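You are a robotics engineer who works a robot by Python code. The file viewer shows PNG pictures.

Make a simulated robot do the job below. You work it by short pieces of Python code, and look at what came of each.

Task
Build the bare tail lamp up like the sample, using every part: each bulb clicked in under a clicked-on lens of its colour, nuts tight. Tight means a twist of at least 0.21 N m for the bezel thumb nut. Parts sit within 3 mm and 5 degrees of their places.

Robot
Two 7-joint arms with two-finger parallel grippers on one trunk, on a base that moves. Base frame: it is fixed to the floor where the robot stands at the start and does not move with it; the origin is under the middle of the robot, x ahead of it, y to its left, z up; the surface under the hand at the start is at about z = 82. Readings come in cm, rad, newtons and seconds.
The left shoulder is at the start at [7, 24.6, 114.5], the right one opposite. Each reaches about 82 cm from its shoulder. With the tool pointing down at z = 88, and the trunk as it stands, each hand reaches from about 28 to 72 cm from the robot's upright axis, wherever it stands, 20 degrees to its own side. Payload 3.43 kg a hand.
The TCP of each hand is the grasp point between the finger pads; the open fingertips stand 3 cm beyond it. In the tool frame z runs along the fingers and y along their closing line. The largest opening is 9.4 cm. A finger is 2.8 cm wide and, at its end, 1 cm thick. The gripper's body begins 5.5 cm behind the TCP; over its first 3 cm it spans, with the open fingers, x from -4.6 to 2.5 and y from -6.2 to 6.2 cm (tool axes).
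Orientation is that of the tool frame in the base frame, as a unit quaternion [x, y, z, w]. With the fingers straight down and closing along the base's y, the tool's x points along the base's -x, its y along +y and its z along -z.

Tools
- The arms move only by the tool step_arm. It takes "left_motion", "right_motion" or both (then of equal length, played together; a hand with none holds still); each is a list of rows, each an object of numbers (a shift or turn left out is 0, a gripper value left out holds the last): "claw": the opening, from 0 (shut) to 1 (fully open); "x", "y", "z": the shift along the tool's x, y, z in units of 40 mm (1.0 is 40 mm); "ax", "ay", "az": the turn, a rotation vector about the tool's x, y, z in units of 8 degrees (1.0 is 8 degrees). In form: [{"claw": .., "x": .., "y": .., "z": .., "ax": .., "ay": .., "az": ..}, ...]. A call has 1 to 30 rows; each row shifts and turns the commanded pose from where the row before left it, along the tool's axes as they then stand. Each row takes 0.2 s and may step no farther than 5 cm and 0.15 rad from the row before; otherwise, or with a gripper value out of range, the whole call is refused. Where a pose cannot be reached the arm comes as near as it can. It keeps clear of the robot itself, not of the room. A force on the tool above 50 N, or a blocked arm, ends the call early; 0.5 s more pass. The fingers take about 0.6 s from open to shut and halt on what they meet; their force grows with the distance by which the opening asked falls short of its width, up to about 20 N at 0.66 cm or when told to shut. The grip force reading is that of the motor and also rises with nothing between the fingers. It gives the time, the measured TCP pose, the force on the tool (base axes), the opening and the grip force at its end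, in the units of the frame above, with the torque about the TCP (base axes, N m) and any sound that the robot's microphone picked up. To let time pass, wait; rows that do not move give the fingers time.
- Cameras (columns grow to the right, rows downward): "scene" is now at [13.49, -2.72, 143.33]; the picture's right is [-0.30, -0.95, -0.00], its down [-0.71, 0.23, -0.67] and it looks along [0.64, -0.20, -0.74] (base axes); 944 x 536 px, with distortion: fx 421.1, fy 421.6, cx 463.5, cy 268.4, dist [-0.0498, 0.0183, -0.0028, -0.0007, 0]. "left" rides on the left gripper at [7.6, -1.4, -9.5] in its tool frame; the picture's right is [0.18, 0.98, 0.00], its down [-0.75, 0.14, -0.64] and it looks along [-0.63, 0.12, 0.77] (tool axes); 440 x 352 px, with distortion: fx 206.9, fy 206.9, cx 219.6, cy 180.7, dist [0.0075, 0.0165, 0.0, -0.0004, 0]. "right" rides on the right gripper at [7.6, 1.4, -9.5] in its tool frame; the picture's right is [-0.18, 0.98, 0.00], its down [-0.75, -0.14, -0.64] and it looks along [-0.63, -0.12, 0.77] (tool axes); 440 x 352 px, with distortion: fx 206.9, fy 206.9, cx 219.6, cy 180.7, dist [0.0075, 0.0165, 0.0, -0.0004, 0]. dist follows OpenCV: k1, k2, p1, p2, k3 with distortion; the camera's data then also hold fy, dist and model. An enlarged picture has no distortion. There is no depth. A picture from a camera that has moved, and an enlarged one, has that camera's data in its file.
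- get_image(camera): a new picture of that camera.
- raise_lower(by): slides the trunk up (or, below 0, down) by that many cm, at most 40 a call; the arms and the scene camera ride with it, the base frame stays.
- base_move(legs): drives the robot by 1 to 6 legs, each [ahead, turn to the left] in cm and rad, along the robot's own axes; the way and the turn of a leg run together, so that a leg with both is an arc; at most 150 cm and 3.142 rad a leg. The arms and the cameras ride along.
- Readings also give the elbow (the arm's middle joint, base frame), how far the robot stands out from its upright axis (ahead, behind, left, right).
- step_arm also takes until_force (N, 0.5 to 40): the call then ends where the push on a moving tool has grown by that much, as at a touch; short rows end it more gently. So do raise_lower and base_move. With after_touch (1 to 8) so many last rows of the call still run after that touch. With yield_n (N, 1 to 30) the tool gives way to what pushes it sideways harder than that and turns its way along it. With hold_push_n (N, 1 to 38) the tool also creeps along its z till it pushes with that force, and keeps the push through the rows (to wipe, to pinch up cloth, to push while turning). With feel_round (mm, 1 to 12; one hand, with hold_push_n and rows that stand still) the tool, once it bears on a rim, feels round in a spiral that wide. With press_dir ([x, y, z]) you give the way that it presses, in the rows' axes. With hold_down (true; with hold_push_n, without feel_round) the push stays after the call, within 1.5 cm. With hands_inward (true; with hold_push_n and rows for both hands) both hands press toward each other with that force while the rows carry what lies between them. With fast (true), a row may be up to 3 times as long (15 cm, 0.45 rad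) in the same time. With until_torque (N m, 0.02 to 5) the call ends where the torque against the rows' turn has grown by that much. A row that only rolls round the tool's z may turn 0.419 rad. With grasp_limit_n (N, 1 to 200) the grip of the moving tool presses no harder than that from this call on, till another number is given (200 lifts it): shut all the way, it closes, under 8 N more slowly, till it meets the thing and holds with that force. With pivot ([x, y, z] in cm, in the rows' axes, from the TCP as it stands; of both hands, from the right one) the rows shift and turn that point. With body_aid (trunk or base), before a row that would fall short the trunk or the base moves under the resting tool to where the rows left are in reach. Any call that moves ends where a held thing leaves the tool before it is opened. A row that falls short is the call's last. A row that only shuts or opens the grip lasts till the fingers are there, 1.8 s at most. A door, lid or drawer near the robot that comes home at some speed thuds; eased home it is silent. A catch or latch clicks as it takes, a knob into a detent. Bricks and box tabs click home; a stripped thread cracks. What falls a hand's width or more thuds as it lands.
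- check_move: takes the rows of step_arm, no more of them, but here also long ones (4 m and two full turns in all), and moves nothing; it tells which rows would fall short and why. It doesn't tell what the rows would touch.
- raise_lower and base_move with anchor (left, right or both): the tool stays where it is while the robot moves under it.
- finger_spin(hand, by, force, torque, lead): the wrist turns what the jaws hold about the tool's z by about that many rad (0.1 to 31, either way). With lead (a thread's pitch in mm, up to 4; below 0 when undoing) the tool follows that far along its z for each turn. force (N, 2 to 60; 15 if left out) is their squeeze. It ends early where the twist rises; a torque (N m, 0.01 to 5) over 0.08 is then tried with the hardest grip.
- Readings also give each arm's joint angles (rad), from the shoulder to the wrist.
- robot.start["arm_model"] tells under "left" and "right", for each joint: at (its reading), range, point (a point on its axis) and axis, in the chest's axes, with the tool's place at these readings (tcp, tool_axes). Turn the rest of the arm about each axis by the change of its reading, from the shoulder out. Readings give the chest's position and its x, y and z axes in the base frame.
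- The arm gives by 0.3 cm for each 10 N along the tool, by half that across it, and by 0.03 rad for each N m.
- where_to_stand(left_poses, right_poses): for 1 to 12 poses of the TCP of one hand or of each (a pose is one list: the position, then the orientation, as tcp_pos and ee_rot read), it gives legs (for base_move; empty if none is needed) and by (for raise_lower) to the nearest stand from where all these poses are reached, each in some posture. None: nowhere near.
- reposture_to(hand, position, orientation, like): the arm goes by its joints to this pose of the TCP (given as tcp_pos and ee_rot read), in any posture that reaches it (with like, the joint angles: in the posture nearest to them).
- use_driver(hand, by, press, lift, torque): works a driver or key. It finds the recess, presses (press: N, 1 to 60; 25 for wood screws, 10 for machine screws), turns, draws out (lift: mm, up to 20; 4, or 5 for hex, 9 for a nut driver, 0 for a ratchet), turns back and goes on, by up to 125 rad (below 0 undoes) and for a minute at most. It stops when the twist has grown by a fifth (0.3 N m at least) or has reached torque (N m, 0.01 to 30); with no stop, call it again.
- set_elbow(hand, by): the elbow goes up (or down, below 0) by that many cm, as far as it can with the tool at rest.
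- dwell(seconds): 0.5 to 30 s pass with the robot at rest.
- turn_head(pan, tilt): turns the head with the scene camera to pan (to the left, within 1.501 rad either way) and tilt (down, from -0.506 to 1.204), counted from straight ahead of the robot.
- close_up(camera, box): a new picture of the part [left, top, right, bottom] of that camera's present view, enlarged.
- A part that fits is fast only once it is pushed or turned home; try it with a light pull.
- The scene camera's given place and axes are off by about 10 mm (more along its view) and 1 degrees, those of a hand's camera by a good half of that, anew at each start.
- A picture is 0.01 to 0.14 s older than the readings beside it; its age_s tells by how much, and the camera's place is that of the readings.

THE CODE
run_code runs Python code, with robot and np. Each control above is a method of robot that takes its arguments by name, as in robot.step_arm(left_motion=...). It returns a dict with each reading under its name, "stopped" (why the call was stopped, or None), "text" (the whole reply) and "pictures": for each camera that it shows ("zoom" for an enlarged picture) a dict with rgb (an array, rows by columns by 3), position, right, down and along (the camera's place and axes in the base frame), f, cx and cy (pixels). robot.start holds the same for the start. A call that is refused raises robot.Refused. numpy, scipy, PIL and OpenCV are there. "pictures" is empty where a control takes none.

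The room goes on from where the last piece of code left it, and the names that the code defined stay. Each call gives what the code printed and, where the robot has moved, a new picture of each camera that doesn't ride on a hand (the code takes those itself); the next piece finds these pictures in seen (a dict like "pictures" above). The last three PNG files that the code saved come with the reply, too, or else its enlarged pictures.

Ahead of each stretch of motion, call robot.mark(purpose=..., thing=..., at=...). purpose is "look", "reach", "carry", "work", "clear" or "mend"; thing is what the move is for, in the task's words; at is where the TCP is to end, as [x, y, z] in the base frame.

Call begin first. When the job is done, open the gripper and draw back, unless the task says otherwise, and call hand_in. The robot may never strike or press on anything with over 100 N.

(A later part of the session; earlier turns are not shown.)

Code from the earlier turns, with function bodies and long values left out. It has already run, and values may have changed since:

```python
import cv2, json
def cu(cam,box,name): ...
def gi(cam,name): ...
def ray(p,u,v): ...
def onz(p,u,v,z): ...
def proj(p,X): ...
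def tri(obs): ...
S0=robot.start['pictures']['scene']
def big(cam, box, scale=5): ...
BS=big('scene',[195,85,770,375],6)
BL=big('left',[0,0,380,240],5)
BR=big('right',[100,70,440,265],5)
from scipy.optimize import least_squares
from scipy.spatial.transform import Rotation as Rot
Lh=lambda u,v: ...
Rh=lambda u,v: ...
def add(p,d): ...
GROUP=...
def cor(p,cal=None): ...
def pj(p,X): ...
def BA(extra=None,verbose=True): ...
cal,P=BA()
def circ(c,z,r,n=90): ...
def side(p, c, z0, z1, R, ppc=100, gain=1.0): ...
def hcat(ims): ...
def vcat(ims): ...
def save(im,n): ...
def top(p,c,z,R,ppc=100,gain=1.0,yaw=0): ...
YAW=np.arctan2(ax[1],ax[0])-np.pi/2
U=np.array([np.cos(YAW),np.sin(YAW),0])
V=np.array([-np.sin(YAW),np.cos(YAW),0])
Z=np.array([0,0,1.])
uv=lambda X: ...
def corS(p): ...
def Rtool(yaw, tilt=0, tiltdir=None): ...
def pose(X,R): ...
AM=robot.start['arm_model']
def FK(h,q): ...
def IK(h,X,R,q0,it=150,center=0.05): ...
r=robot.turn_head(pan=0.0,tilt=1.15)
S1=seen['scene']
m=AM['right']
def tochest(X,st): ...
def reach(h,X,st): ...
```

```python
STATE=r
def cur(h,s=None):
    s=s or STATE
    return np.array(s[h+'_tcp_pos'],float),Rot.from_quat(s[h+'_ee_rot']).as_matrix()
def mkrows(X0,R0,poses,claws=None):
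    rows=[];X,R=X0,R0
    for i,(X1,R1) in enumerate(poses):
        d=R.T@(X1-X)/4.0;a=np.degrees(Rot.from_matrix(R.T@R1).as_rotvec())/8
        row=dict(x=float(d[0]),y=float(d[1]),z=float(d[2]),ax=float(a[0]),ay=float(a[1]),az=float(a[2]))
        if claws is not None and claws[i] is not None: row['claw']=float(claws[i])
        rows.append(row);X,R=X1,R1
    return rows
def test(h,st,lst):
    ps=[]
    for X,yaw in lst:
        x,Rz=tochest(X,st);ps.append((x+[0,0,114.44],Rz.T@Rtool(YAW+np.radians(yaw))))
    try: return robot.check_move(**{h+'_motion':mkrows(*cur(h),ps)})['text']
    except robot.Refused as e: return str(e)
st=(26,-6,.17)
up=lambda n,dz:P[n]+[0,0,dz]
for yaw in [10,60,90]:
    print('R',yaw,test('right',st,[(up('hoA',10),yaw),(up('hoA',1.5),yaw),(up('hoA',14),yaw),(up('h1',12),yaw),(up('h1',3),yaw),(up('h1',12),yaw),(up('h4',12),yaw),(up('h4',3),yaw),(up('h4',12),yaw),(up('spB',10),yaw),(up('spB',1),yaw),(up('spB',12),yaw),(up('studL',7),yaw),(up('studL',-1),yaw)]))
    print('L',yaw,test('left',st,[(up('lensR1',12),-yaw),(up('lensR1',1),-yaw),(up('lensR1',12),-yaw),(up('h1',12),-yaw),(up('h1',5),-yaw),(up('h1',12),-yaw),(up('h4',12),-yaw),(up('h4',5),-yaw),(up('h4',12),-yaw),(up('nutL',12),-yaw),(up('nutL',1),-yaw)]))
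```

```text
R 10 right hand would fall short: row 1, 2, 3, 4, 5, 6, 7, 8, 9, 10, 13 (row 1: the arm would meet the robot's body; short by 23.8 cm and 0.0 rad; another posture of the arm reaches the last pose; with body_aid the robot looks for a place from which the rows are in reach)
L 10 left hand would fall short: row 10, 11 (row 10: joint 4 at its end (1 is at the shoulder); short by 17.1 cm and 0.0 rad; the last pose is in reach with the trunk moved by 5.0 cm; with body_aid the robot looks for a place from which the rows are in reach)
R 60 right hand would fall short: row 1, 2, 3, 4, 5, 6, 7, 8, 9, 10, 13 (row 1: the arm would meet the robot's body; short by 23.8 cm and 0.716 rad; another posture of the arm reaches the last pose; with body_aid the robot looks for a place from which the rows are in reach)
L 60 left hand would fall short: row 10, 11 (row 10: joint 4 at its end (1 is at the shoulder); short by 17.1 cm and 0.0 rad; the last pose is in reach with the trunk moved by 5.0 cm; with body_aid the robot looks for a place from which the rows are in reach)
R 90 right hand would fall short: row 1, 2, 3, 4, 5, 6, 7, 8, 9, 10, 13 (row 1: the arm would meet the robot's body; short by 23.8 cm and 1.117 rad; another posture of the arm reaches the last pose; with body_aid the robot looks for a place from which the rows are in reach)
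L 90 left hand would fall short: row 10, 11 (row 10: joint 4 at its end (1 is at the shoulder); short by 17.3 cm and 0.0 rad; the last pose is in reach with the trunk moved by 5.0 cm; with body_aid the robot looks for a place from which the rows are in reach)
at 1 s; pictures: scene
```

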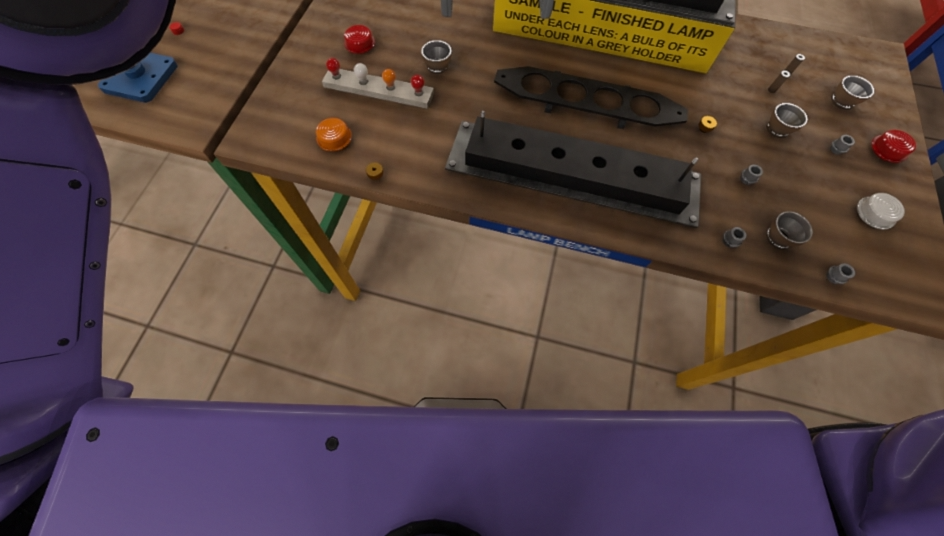

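```python
def test2(h,st,dzt,lst,park,pre=None):
    o='left' if h=='right' else 'right'
    def cv(X,yaw):
        x,Rz=tochest(X,st);return (x+[0,0,114.44-dzt],Rz.T@Rtool(YAW+np.radians(yaw)))
    ps=[cur(h)]+[cv(*a) for a in lst];po=[cv(*park)]*len(ps)
    try: return robot.check_move(**{h+'_motion':mkrows(*cur(h),ps),o+'_motion':mkrows(*cur(o),po)})['text']
    except robot.Refused as e: return str(e)
for st,dzt in [((25,-6,.17),10),((24,-6,.17),10),((23,-7,.17),10)]:
  print(st)
  for yaw in [10,60]:
    print('R',yaw,test2('right',st,dzt,[(up('hoB',12),yaw),(up('hoB',1.5),yaw),(up('hoA',12),yaw),(up('hoA',1.5),yaw),(up('hoA',14),yaw),(up('h1',12),yaw),(up('h1',3),yaw),(up('h1',12),yaw),(up('h4',12),yaw),(up('h4',3),yaw),(up('h4',12),yaw),(up('lensR2',10),yaw),(up('lensR2',1),yaw),(up('lensR2',12),yaw),(up('studL',7),yaw),(up('studL',-1),yaw)],(up('buO',14),0)))
    print('L',yaw,test2('left',st,dzt,[(up('lensR1',12),-yaw),(up('lensR1',1),-yaw),(up('lensR1',12),-yaw),(up('h1',12),-yaw),(up('h1',5),-yaw),(up('h1',12),-yaw),(up('h4',12),-yaw),(up('h4',5),-yaw),(up('h4',12),-yaw),(up('nutL',12),-yaw),(up('nutL',1),-yaw)],(up('reflB',14),0)))
```

```text
(25, -6, 0.17)
R 10 right hand would fall short: row 4, 5, 6, 7, 8, 9, 10, 11, 16 (row 4: joint 4 at its end (1 is at the shoulder); short by 13.0 cm and 0.0 rad; another posture of the arm reaches the last pose; with body_aid the robot looks for a place from which the rows are in reach)
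L 10 left hand would fall short: row 11 (row 11: joint 4 at its end (1 is at the shoulder); short by 10.8 cm and 0.0 rad; another posture of the arm reaches the last pose; with body_aid the robot looks for a place from which the rows are in reach)
R 60 right hand would fall short: row 4, 5, 6, 7, 8, 9, 10, 11 (row 4: joint 4 at its end (1 is at the shoulder); short by 13.0 cm and 0.0 rad; another posture of the arm reaches the last pose; with body_aid the robot looks for a place from which the rows are in reach)
L 60 left hand would fall short: row 11 (row 11: joint 4 at its end (1 is at the shoulder); short by 10.8 cm and 0.0 rad; another posture of the arm reaches the last pose; with body_aid the robot looks for a place from which the rows are in reach)
(24, -6, 0.17)
R 10 right hand would fall short: row 4, 5, 6, 7, 8, 13, 14, 15, 16 (row 4: joint 4 at its end (1 is at the shoulder); short by 12.1 cm and 0.0 rad; another posture of the arm reaches the last pose; with body_aid the robot looks for a place from which the rows are in reach)
L 10 every row is in reach
R 60 right hand would fall short: row 4, 5, 6, 7, 8, 13, 14, 15, 16 (row 4: joint 4 at its end (1 is at the shoulder); short by 12.1 cm and 0.0 rad; another posture of the arm reaches the last pose; with body_aid the robot looks for a place from which the rows are in reach)
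L 60 every row is in reach
(23, -7, 0.17)
R 10 right hand would fall short: row 4, 5, 6, 7, 13, 14, 15, 16 (row 4: joint 4 at its end (1 is at the shoulder); short by 11.9 cm and 0.0 rad; another posture of the arm reaches the last pose; with body_aid the robot looks for a place from which the rows are in reach)
L 10 every row is in reach
R 60 right hand would fall short: row 4, 5, 6, 7, 13, 14, 15, 16 (row 4: joint 4 at its end (1 is at the shoulder); short by 11.9 cm and 0.0 rad; another posture of the arm reaches the last pose; with body_aid the robot looks for a place from which the rows are in reach)
L 60 every row is in reach
at 1 s; pictures: scene
```

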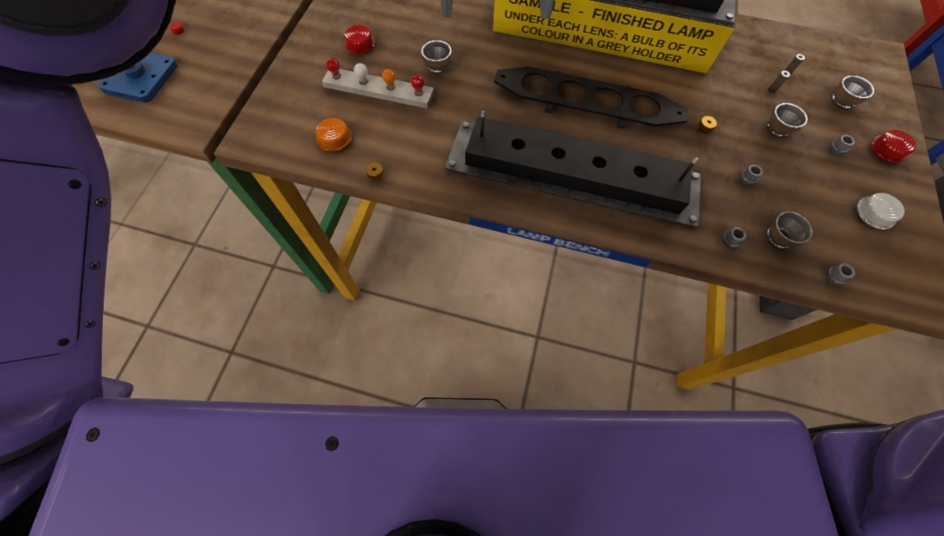

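```python
def test2(h,st,dzt,lst,park):
    o='left' if h=='right' else 'right'
    def cv(X,yaw,tilt=0):
        x,Rz=tochest(X,st);return (x+[0,0,114.44-dzt],Rz.T@Rtool(YAW+np.radians(yaw),np.radians(tilt)))
    ps=[cur(h)]+[cv(*a) for a in lst];po=[cv(*park)]*len(ps)
    try: return robot.check_move(**{h+'_motion':mkrows(*cur(h),ps),o+'_motion':mkrows(*cur(o),po)})['text'][:170]
    except robot.Refused as e: return str(e)
for st in [(19,-8,.12),(18,-8,.12),(17,-8,.17)]:
  print(st)
  for dzt in [0,8]:
    yaw=20
    print('R near',dzt,test2('right',st,dzt,[(up('hoC',10),yaw),(up('hoA',9),yaw),(up('hoA',1.5),yaw),(up('hoA',11),yaw),(up('h4',12),yaw),(up('h1',12),yaw),(up('h1',3),yaw),(up('h1',12),yaw),(up('hoB',12),yaw),(up('hoB',1),yaw),(up('reflA',12),60),(up('reflA',1),60),(up('h4',14),60),(up('h4',5),60),(up('studR',8),60),(up('studL',7),60),(up('studL',-1),60)],(up('buO',14),0)))
  for dzt in [0,-5]:
    print('R far',dzt,test2('right',st,dzt,[(up('reflB',12),0),(up('spB',8),-5,22),(up('spB',1),-5,22),(up('spB',12),-5,22),(up('studL',10),50,22),(up('studL',0),50,22),(up('studR',10),50,22),(up('studR',0),50,22),(up('reflC',10),-15,15),(up('reflC',1.5),-15,15),(up('reflC',10),-15,15),(up('h3',14),60,15),(up('h3',5),60,15),(up('lensR2',10),20),(up('lensR2',1),20)],(up('buO',14),0)))
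    print('L',dzt,test2('left',st,dzt,[(up('lensR1',10),20,8),(up('lensR1',1),20,8),(up('lensR1',12),20,8),(up('h2',12),-60,8),(up('h2',5),-60,8),(up('h1',12),-60),(up('h4',12),-20),(up('h4',5),-20),(up('h4',12),-20),(up('nutL',12),-20),(up('nutL',1),-20)],(up('reflB',14),0)))
```

```text
(19, -8, 0.12)
R near 0 right hand would fall short: row 3, 4, 5, 10, 11, 12 (row 3: joint 4 at its end (1 is at the shoulder); short by 2.1 cm and 0.0 rad; another posture of the arm reaches th
R near 8 right hand would fall short: row 5, 10 (row 5: joint 4 at its end (1 is at the shoulder); short by 2.1 cm and 0.0 rad; another posture of the arm reaches the last pose; w
R far 0 right hand would fall short: row 6 (row 6: the arm would meet the robot's body; short by 1.2 cm and 0.017 rad; another posture of the arm reaches the last pose; with body
L 0 every row is in reach
R far -5 right hand would fall short: row 7 (row 7: the arm would meet the robot's body; short by 3.7 cm and 0.0 rad; another posture of the arm reaches the last pose; with body_a
L -5 every row is in reach
(18, -8, 0.12)
R near 0 right hand would fall short: row 3, 4, 5, 10 (row 3: joint 4 at its end (1 is at the shoulder); short by 1.0 cm and 0.0 rad; another posture of the arm reaches the last p
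R near 8 right hand would fall short: row 6, 17 (row 6: the arm would meet the robot's body; short by 12.1 cm and 0.0 rad; another posture of the arm reaches the last pose; with b
R far 0 right hand would fall short: row 6 (row 6: the arm would meet the robot's body; short by 2.2 cm and 0.035 rad; another posture of the arm reaches the last pose; with body
L 0 every row is in reach
R far -5 right hand would fall short: row 7 (row 7: the arm would meet the robot's body; short by 4.6 cm and 0.0 rad; another posture of the arm reaches the last pose; with body_a
L -5 every row is in reach
(17, -8, 0.17)
R near 0 right hand would fall short: row 3, 4, 5, 10 (row 3: joint 4 at its end (1 is at the shoulder); short by 1.2 cm and 0.0 rad; the last pose is in reach with the trunk move
R near 8 right hand would fall short: row 6, 17 (row 6: the arm would meet the robot's body; short by 9.9 cm and 0.0 rad; another posture of the arm reaches the last pose; with bo
R far 0 right hand would fall short: row 7 (row 7: the arm would meet the robot's body; short by 9.8 cm and 0.0 rad; another posture of the arm reaches the last pose; with body_a
L 0 every row is in reach
R far -5 right hand would fall short: row 7 (row 7: the arm would meet the robot's body; short by 2.3 cm and 0.0 rad; another posture of the arm reaches the last pose; with body_a
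L -5 every row is in reach
at 1 s; pictures: scene
```

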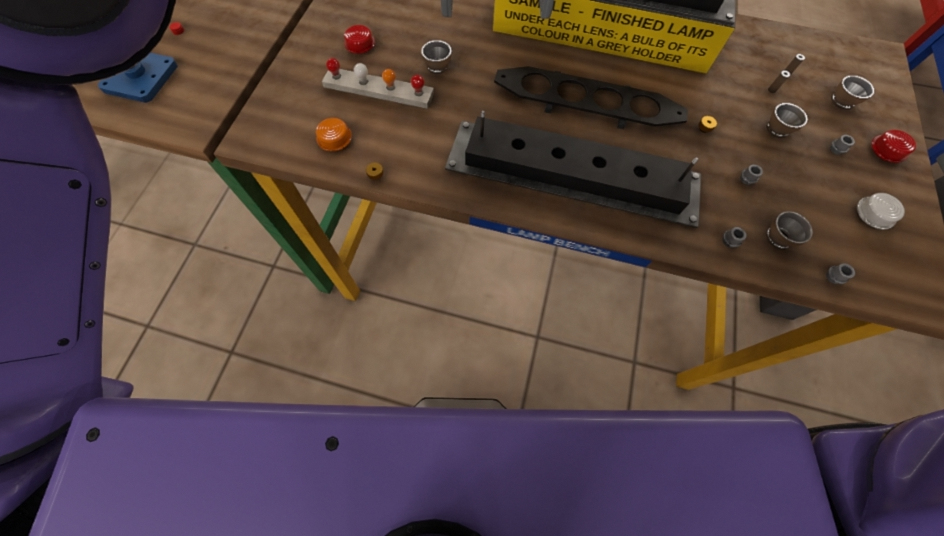

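```python
def roll(legs,x=0,y=0,th=0):
    for d,t in legs:
        c=d*np.sinc(t/2/np.pi);x+=c*np.cos(th+t/2);y+=c*np.sin(th+t/2);th+=t
    return np.array([x,y,th])
goal=np.r_[(15*U-6*V)[:2],YAW+0.15]
s=least_squares(lambda p:roll([(2.5,p[0]),(p[1],0),(2.5,p[2])])-goal,[-.7,12,.6])
legs=[[2.5,float(s.x[0])],[float(s.x[1]),0.0],[2.5,float(s.x[2])]];print(goal,legs)
robot.mark(purpose='reach',thing='grey bulb holder',at=[41.0,-60.2,115.9])
r=robot.base_move(legs=legs);STATE=r;print(r['text'])
```

```text
[12.971 -9.631 -0.108] [[2.5, -0.7409814553355848], [11.457167093511966, 0.0], [2.5, 0.6327897519277101]]
t: 7.4
left_tcp_pos: [66.97, -19.37, 114.57]
left_ee_rot: [0.053, 0.999, 0.0, 0.001]
left_force: [-0.5, 0.0, 0.3]
left_moment: [-0.06, 0.0, 0.01]
left_grip_width: 9.41
left_grip_force: 0.1
left_joint angles: [2.363, -0.202, 0.731, 0.909, 0.204, -1.827, 1.271]
left_elbow: [42.56, 4.02, 133.01]
right_tcp_pos: [41.05, -60.19, 115.95]
right_ee_rot: [0.054, 0.999, 0.0, 0.0]
right_force: [-0.2, -0.1, -0.2]
right_moment: [-0.01, 0.03, 0.01]
right_grip_width: 9.42
right_grip_force: 0.0
right_joint angles: [2.96, -0.211, -0.892, 1.943, 0.721, -1.497, -0.534]
right_elbow: [24.74, -31.77, 142.56]
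trunk travel left (down, up): [-72.5, 11.5]
robot x, y, heading: [12.93, -9.6, -0.107]
stands out: [60.2, 27.2, 31.1, 53.5]
chest position: [13.01, -9.64, 114.47]
chest axes: [[0.9943, -0.1067, -0.0004], [0.1067, 0.9943, -0.0002], [0.0004, 0.0002, 1.0]]
head pan, tilt: [-0.002, 1.15]
at 7 s; pictures: scene
```

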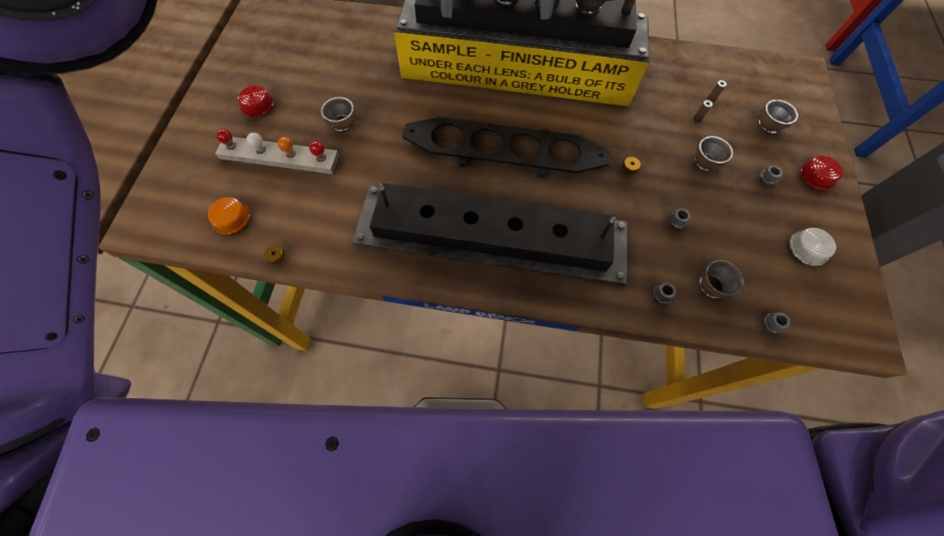

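```python
BS2=big('scene',[195,70,860,345],5)
BL2=big('left',[0,0,440,240],4)
BR2=big('right',[60,20,440,265],4)
save(BL2['rgb'],'a1.png');save(BR2['rgb'],'a2.png')
FT={}
def zoom(cam,u,v,s=6):
    W,H=(944,536) if cam=='scene' else (440,352)
    w,h=int(round(W/s)),int(round(H/s))
    l=int(np.clip(round(u-w/2),0,W-w));t=int(np.clip(round(v-h/2),0,H-h))
    p=robot.close_up(camera=cam,box=[l,t,l+w,t+h])['pictures']['zoom'];p['cam']=cam;return p
FT['La']=zoom('left',137,143);FT['Lb']=zoom('left',290,168);FT['Ra']=zoom('right',132,165);FT['Rb']=zoom('right',303,135)
gam=lambda im,g:(255*(im/255.)**(1/g)).astype(np.uint8)
up2=lambda im,s=2:cv2.resize(im,None,fx=s,fy=s,interpolation=cv2.INTER_CUBIC)
save(vcat([hcat([up2(gam(FT[k]['rgb'],1.5)) for k in ks]) for ks in (['La','Lb'],['Ra','Rb'])]),'a3.png')
print([FT[k]['rgb'].shape for k in FT])
```

```text
[(351, 440, 3), (351, 440, 3), (351, 440, 3), (351, 440, 3)]
at 7 s; pictures: a1.png, a2.png, a3.png
```

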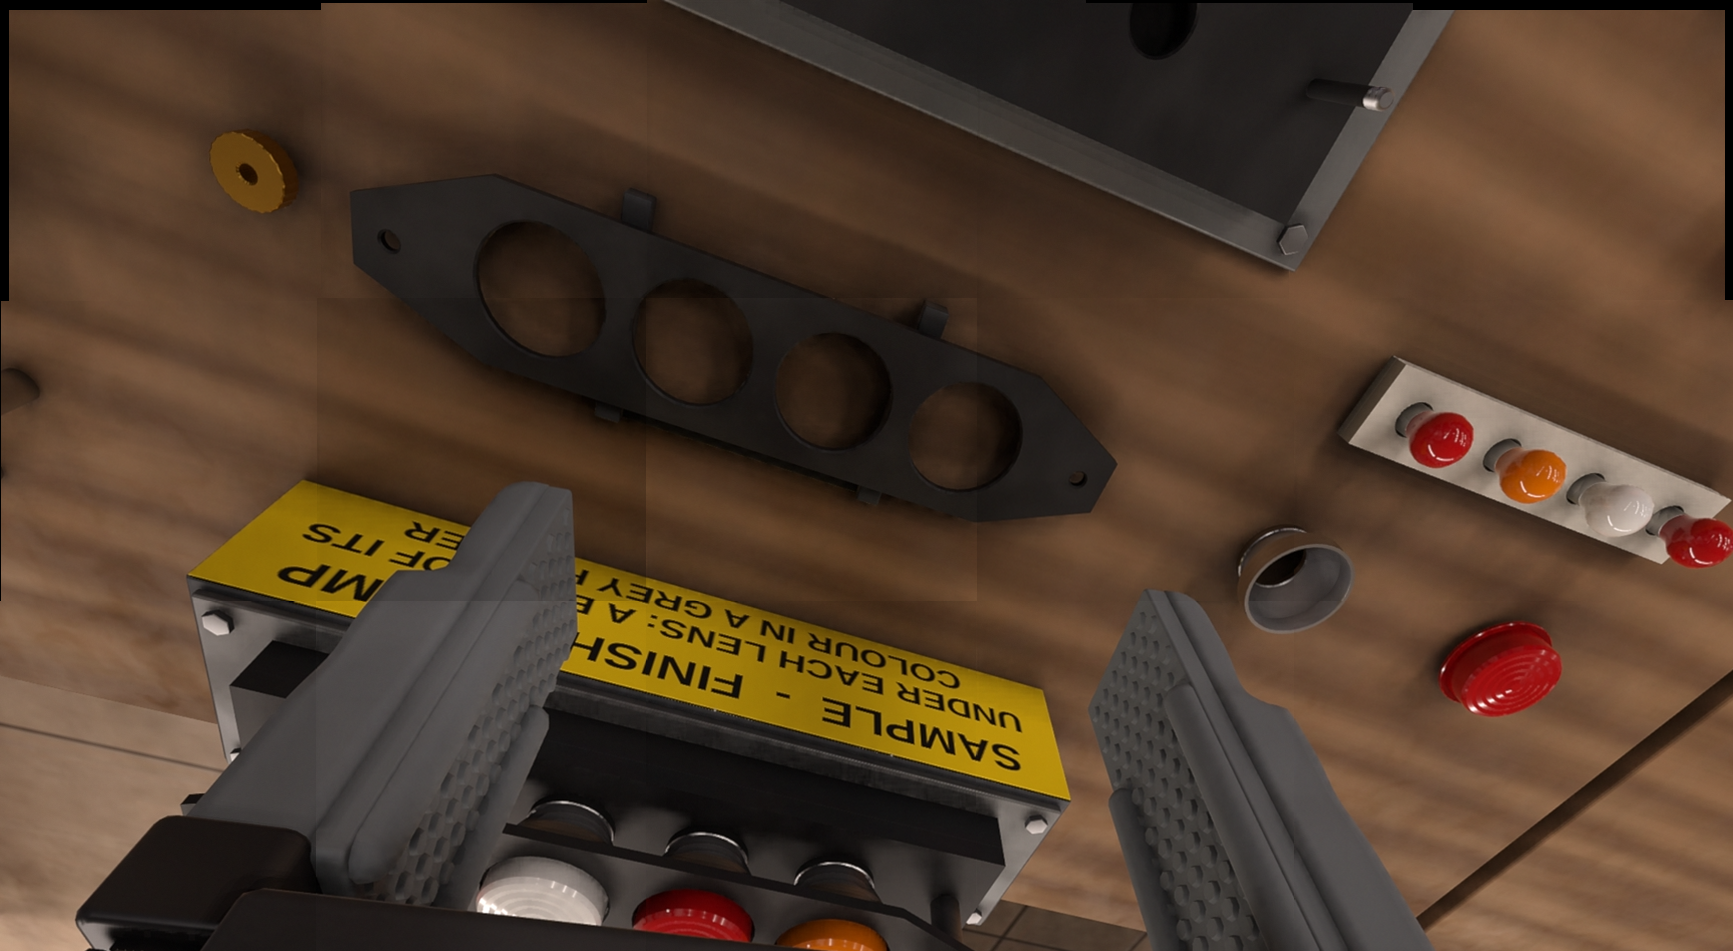

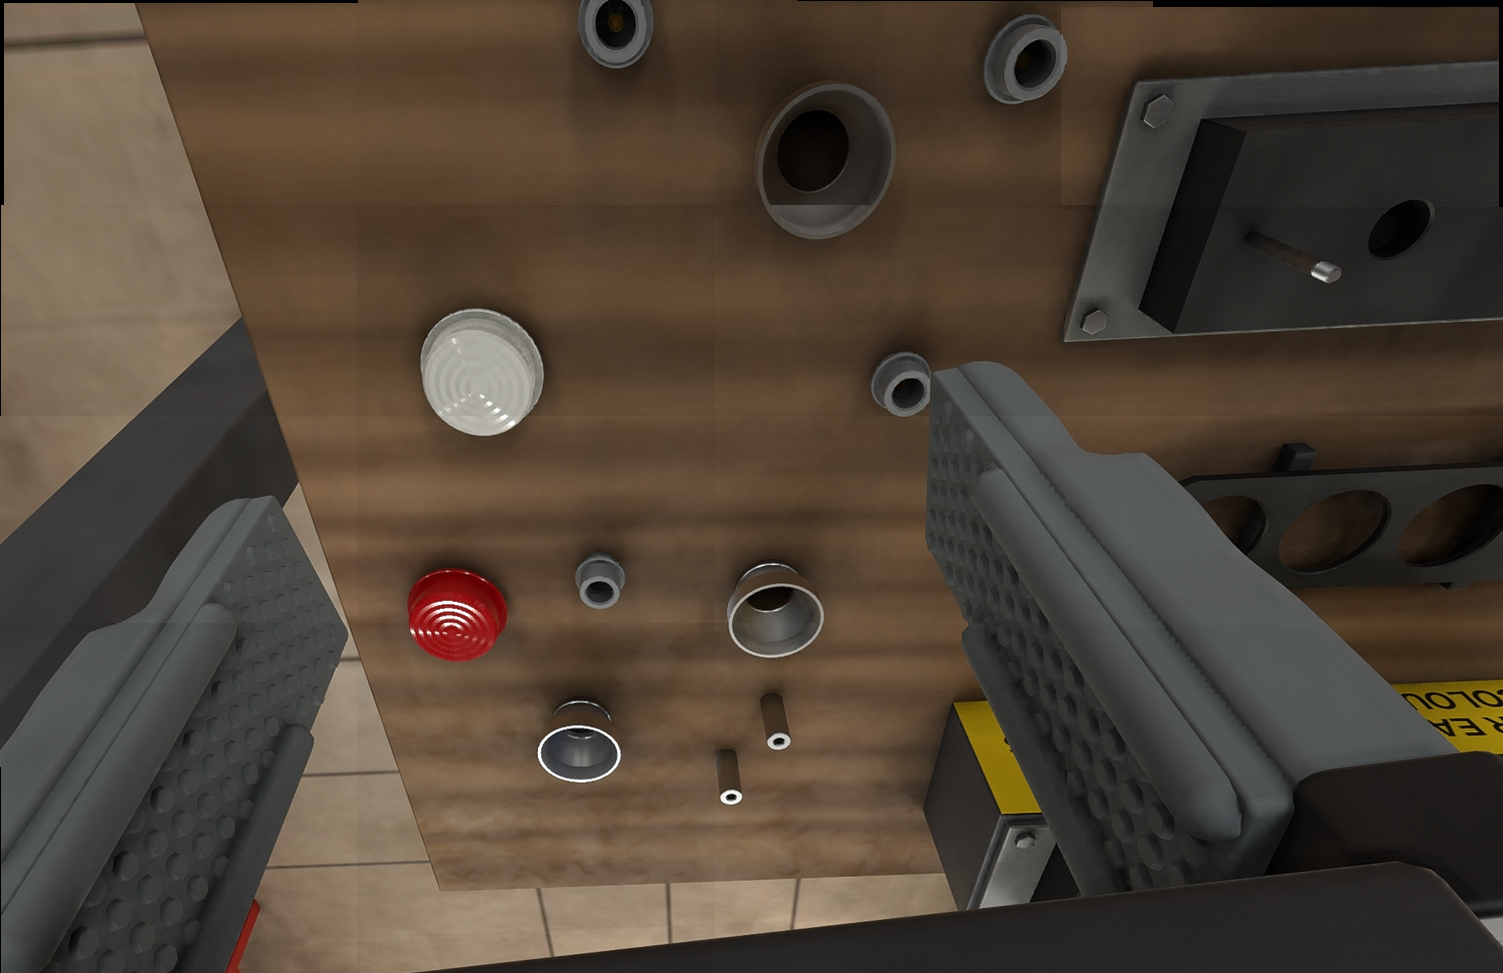

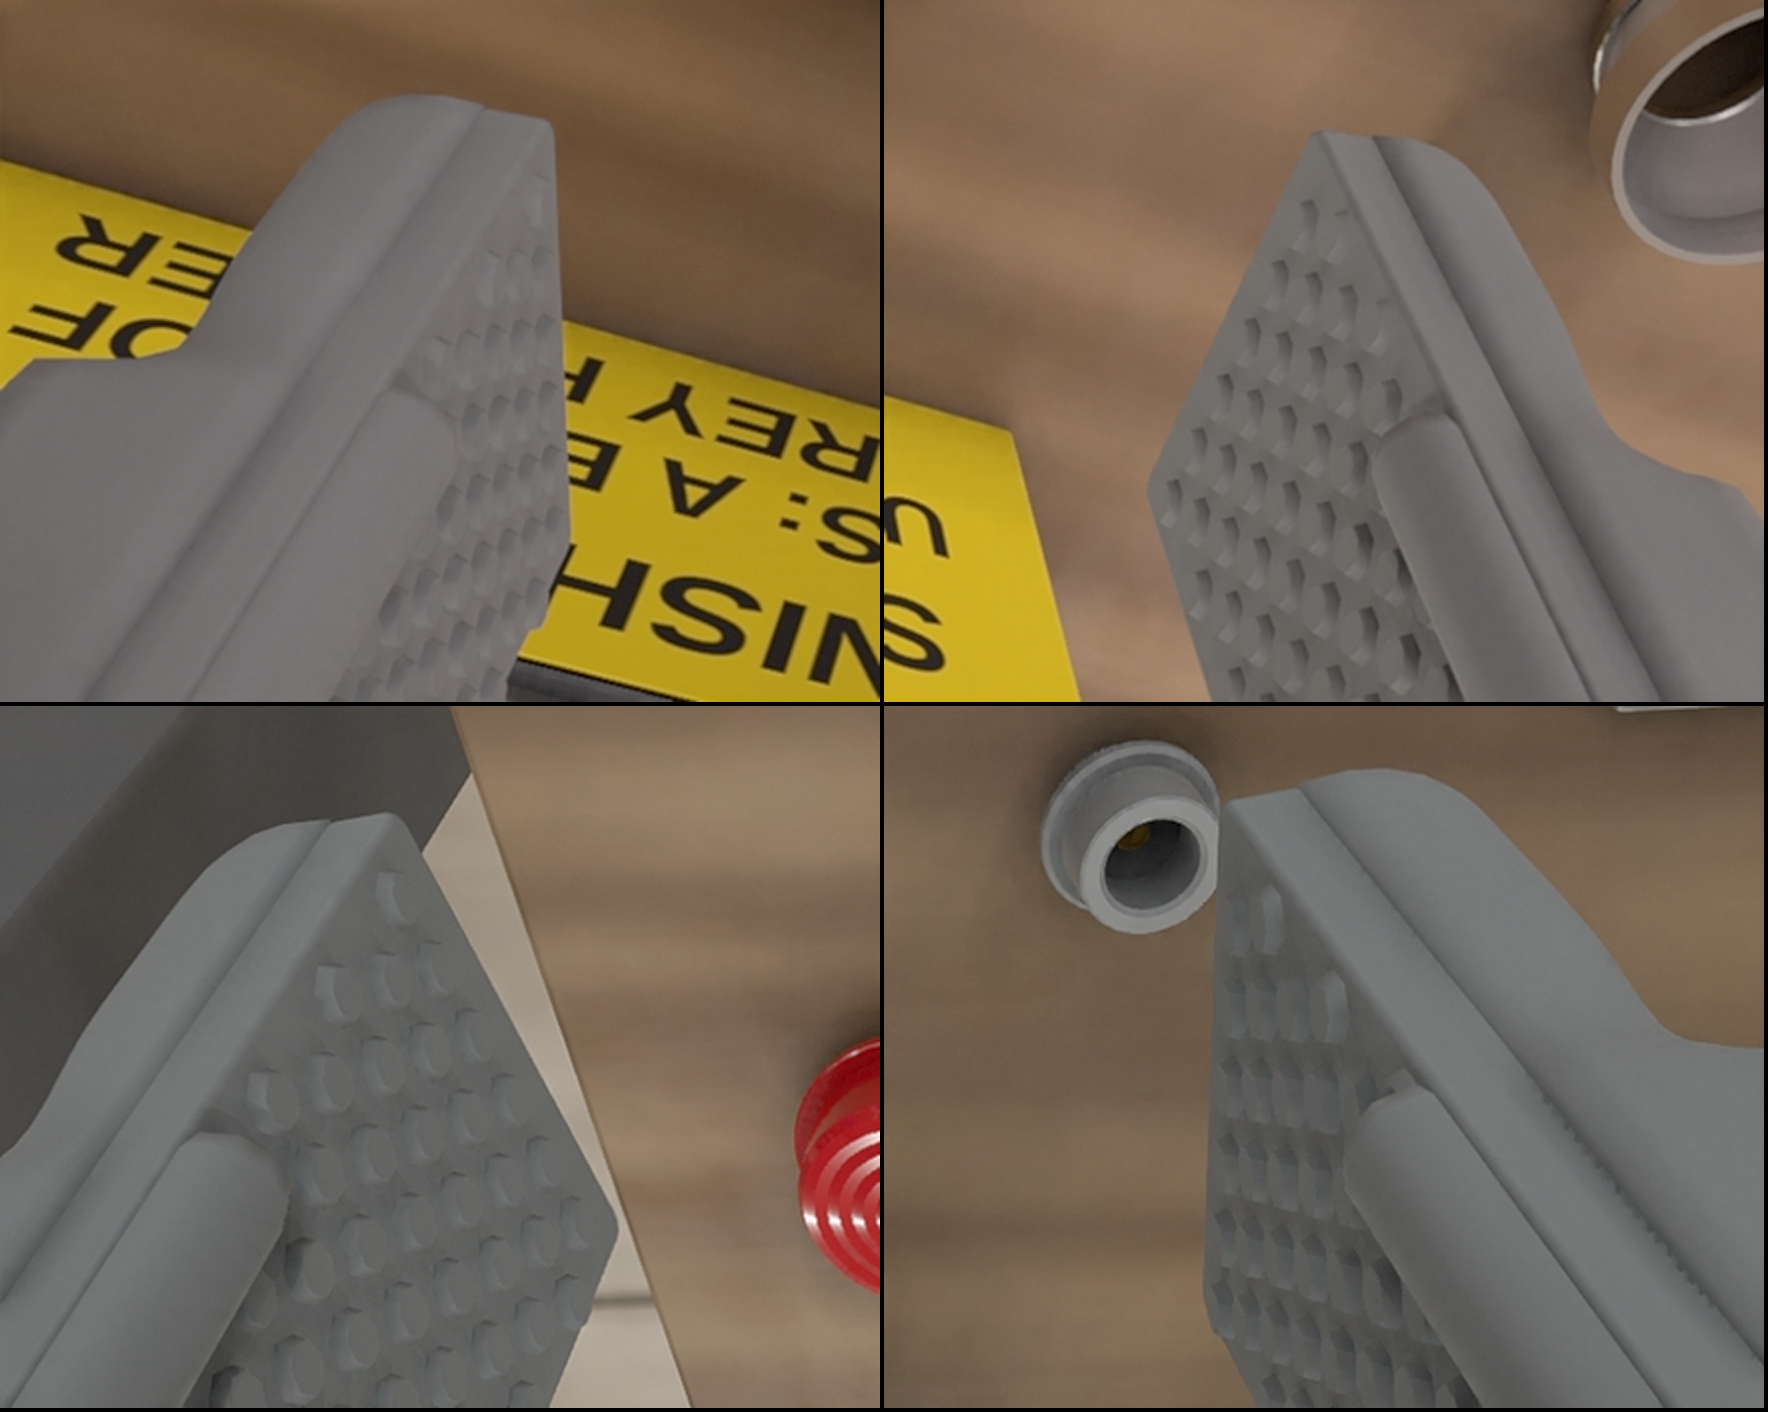

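```python
from scipy.optimize import minimize
from scipy.ndimage import map_coordinates
MODEL={'ho':[(-0.02,1.2),(-0.08,0.78)],'refl':[(0,2.82),(0,2.6)],'h':[(-0.1,1.13),(0,1.25)],'nut':[(0,1.36),(0,0.41)],'sp':[(0,0.79),(0,0.39)],
 'lens':[(0,0.3),(-2.3,3.1)],'bu':'sphere','bz':[(0,0.43)],'bzh':[(0,2.87)]}
BULBR=1.22
gof=lambda n:next((k for k,v in GROUP.items() if n in v),n)
def grads(p,sig=1.2):
    if p.get('_s')!=sig:
        im=cv2.GaussianBlur(np.sqrt(p['rgb'].astype(np.float32)+4),(0,0),sig)
        p['_g']=(cv2.Sobel(im,cv2.CV_32F,1,0)/8,cv2.Sobel(im,cv2.CV_32F,0,1)/8);p['_s']=sig
    return p['_g']
def curves(q,X,model,n=72,R=None):
    t=np.linspace(0,2*np.pi,n,endpoint=False);out=[]
    if isinstance(model,str):
        d=X-q['position'];D=np.linalg.norm(d);d=d/D;a=np.cross(d,[1,0.1,0]);a/=np.linalg.norm(a);b=np.cross(d,a)
        rr=BULBR/np.sqrt(1-(BULBR/D)**2)
        out.append(pj(q,X+rr*(np.outer(np.cos(t),a)+np.outer(np.sin(t),b))))
    else:
        for dz,r in model:
            L=np.stack([r*np.cos(t),r*np.sin(t),np.full(n,dz)],1)
            out.append(pj(q,X+(L if R is None else L@R.T)))
    return out
def escore(p,cs,clip=0.5):
    gx,gy=grads(p);c=np.concatenate(cs);tg=np.concatenate([np.roll(k,-1,0)-np.roll(k,1,0) for k in cs]);tg/=np.linalg.norm(tg,axis=1)[:,None]
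    mx=c[:,0:1].astype(np.float32);my=c[:,1:2].astype(np.float32)
    a=cv2.remap(gx,mx,my,cv2.INTER_CUBIC)[:,0];b=cv2.remap(gy,mx,my,cv2.INTER_CUBIC)[:,0]
    gn=np.linalg.norm(a*tg[:,1:2]-b*tg[:,0:1],axis=1);gt=np.linalg.norm(a*tg[:,0:1]+b*tg[:,1:2],axis=1)
    return np.mean(np.log1p(np.maximum(gn-gt,0)/clip))
def fit(p,X,model,rng=0.4,depth=0.03,R=None):
    q=cor(p);d=X-q['position'];D=np.linalg.norm(d);d=d/D;a=np.cross(d,[1,0.1,0]);a/=np.linalg.norm(a);b=np.cross(d,a)
    f=lambda w:X+w[0]*a+w[1]*b+w[2]*d*D/2
    c0=curves(q,X,model,R=R);u0=pj(q,X)[0]
    step=max(1.2*D/p['f'],0.02);g=np.arange(-rng,rng+1e-6,step)
    best=max(((escore(p,[k+pj(q,f([i,j,0]))[0]-u0 for k in c0]),i,j) for i in g for j in g))
    w0=np.array([best[1],best[2],0])
    s=minimize(lambda w:-escore(p,curves(q,f(w),model,R=R))+(max(0,abs(w[2]/2)-depth))*10,w0,method='Nelder-Mead',options=dict(initial_simplex=np.vstack([w0,w0+np.eye(3)*step*1.2]),xatol=1e-3,fatol=1e-5))
    Xf=f(s.x);return Xf,pj(q,Xf)[0],s.x[2]/2,-s.fun
def thumb(p,X,model,label='',size=220,g=1.6,R=None,pad=1.25):
    q=cor(p);cs=curves(q,X,model,36,R=R);c=np.concatenate(cs);m=(c.max(0)+c.min(0))/2;h=(c.max(0)-c.min(0)).max()/2*pad+3;s=size/2/h
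    M=np.array([[s,0,size/2-s*m[0]],[0,s,size/2-s*m[1]]])
    im=gam(cv2.warpAffine(p['rgb'],M,(size,size),flags=cv2.INTER_CUBIC),g)
    for k in c: cv2.circle(im,tuple(np.round((k*s+M[:,2])*8).astype(int)),6,(0,255,0),-1,cv2.LINE_AA,3)
    cv2.putText(im,label,(2,12),0,0.42,(255,255,0),1);return im
def mosaic(ims,n=8): return vcat([hcat(ims[i:i+n]) for i in range(0,len(ims),n)])
for i,dv in enumerate([1.5,.5,-.5,-1.5]): P['bzh%d'%(i+1)]=(P['bzL']+P['bzR'])/2+V*6.85*dv
GROUP['bz']=['bzL','bzR'];GROUP['bzh']=['bzh1','bzh2','bzh3','bzh4']
VIS={'BS':(BS,[n for n in P if gof(n) in MODEL]),'BS2':(BS2,[n for n in P if gof(n) in MODEL]),
 'BL':(BL,'h1 h2 h3 h4 nutL lensO reflL buR1 bzL bzR bzh1 bzh4'.split()),
 'BL2':(BL2,'nutR bzL bzR bzh1 bzh2 bzh3 bzh4 reflL lensR1 buR1 buO buW'.split()),
 'BR':(BR,'hoA hoB hoC hoD reflA reflB reflC spA spB nutR bzR h1 h2 bzh4'.split()),
 'BR2':(BR2,'hoA hoC hoD reflA reflB reflC spA spB lensW lensR2 h4'.split())}
FITS={};ims=[]
for k,(p,ns) in VIS.items():
    p['view']=k
    for n in ns:
        FITS[k,n]=fit(p,P[n],MODEL[gof(n)],rng=0.2 if k in('BS','BL','BR') else 0.7)
        ims.append(thumb(p,FITS[k,n][0],MODEL[gof(n)],'%s %s %.3f'%(k,n,FITS[k,n][2]),150))
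save(mosaic(ims,12),'a1.png')
```

```text
at 7 s; pictures: a1.png
```

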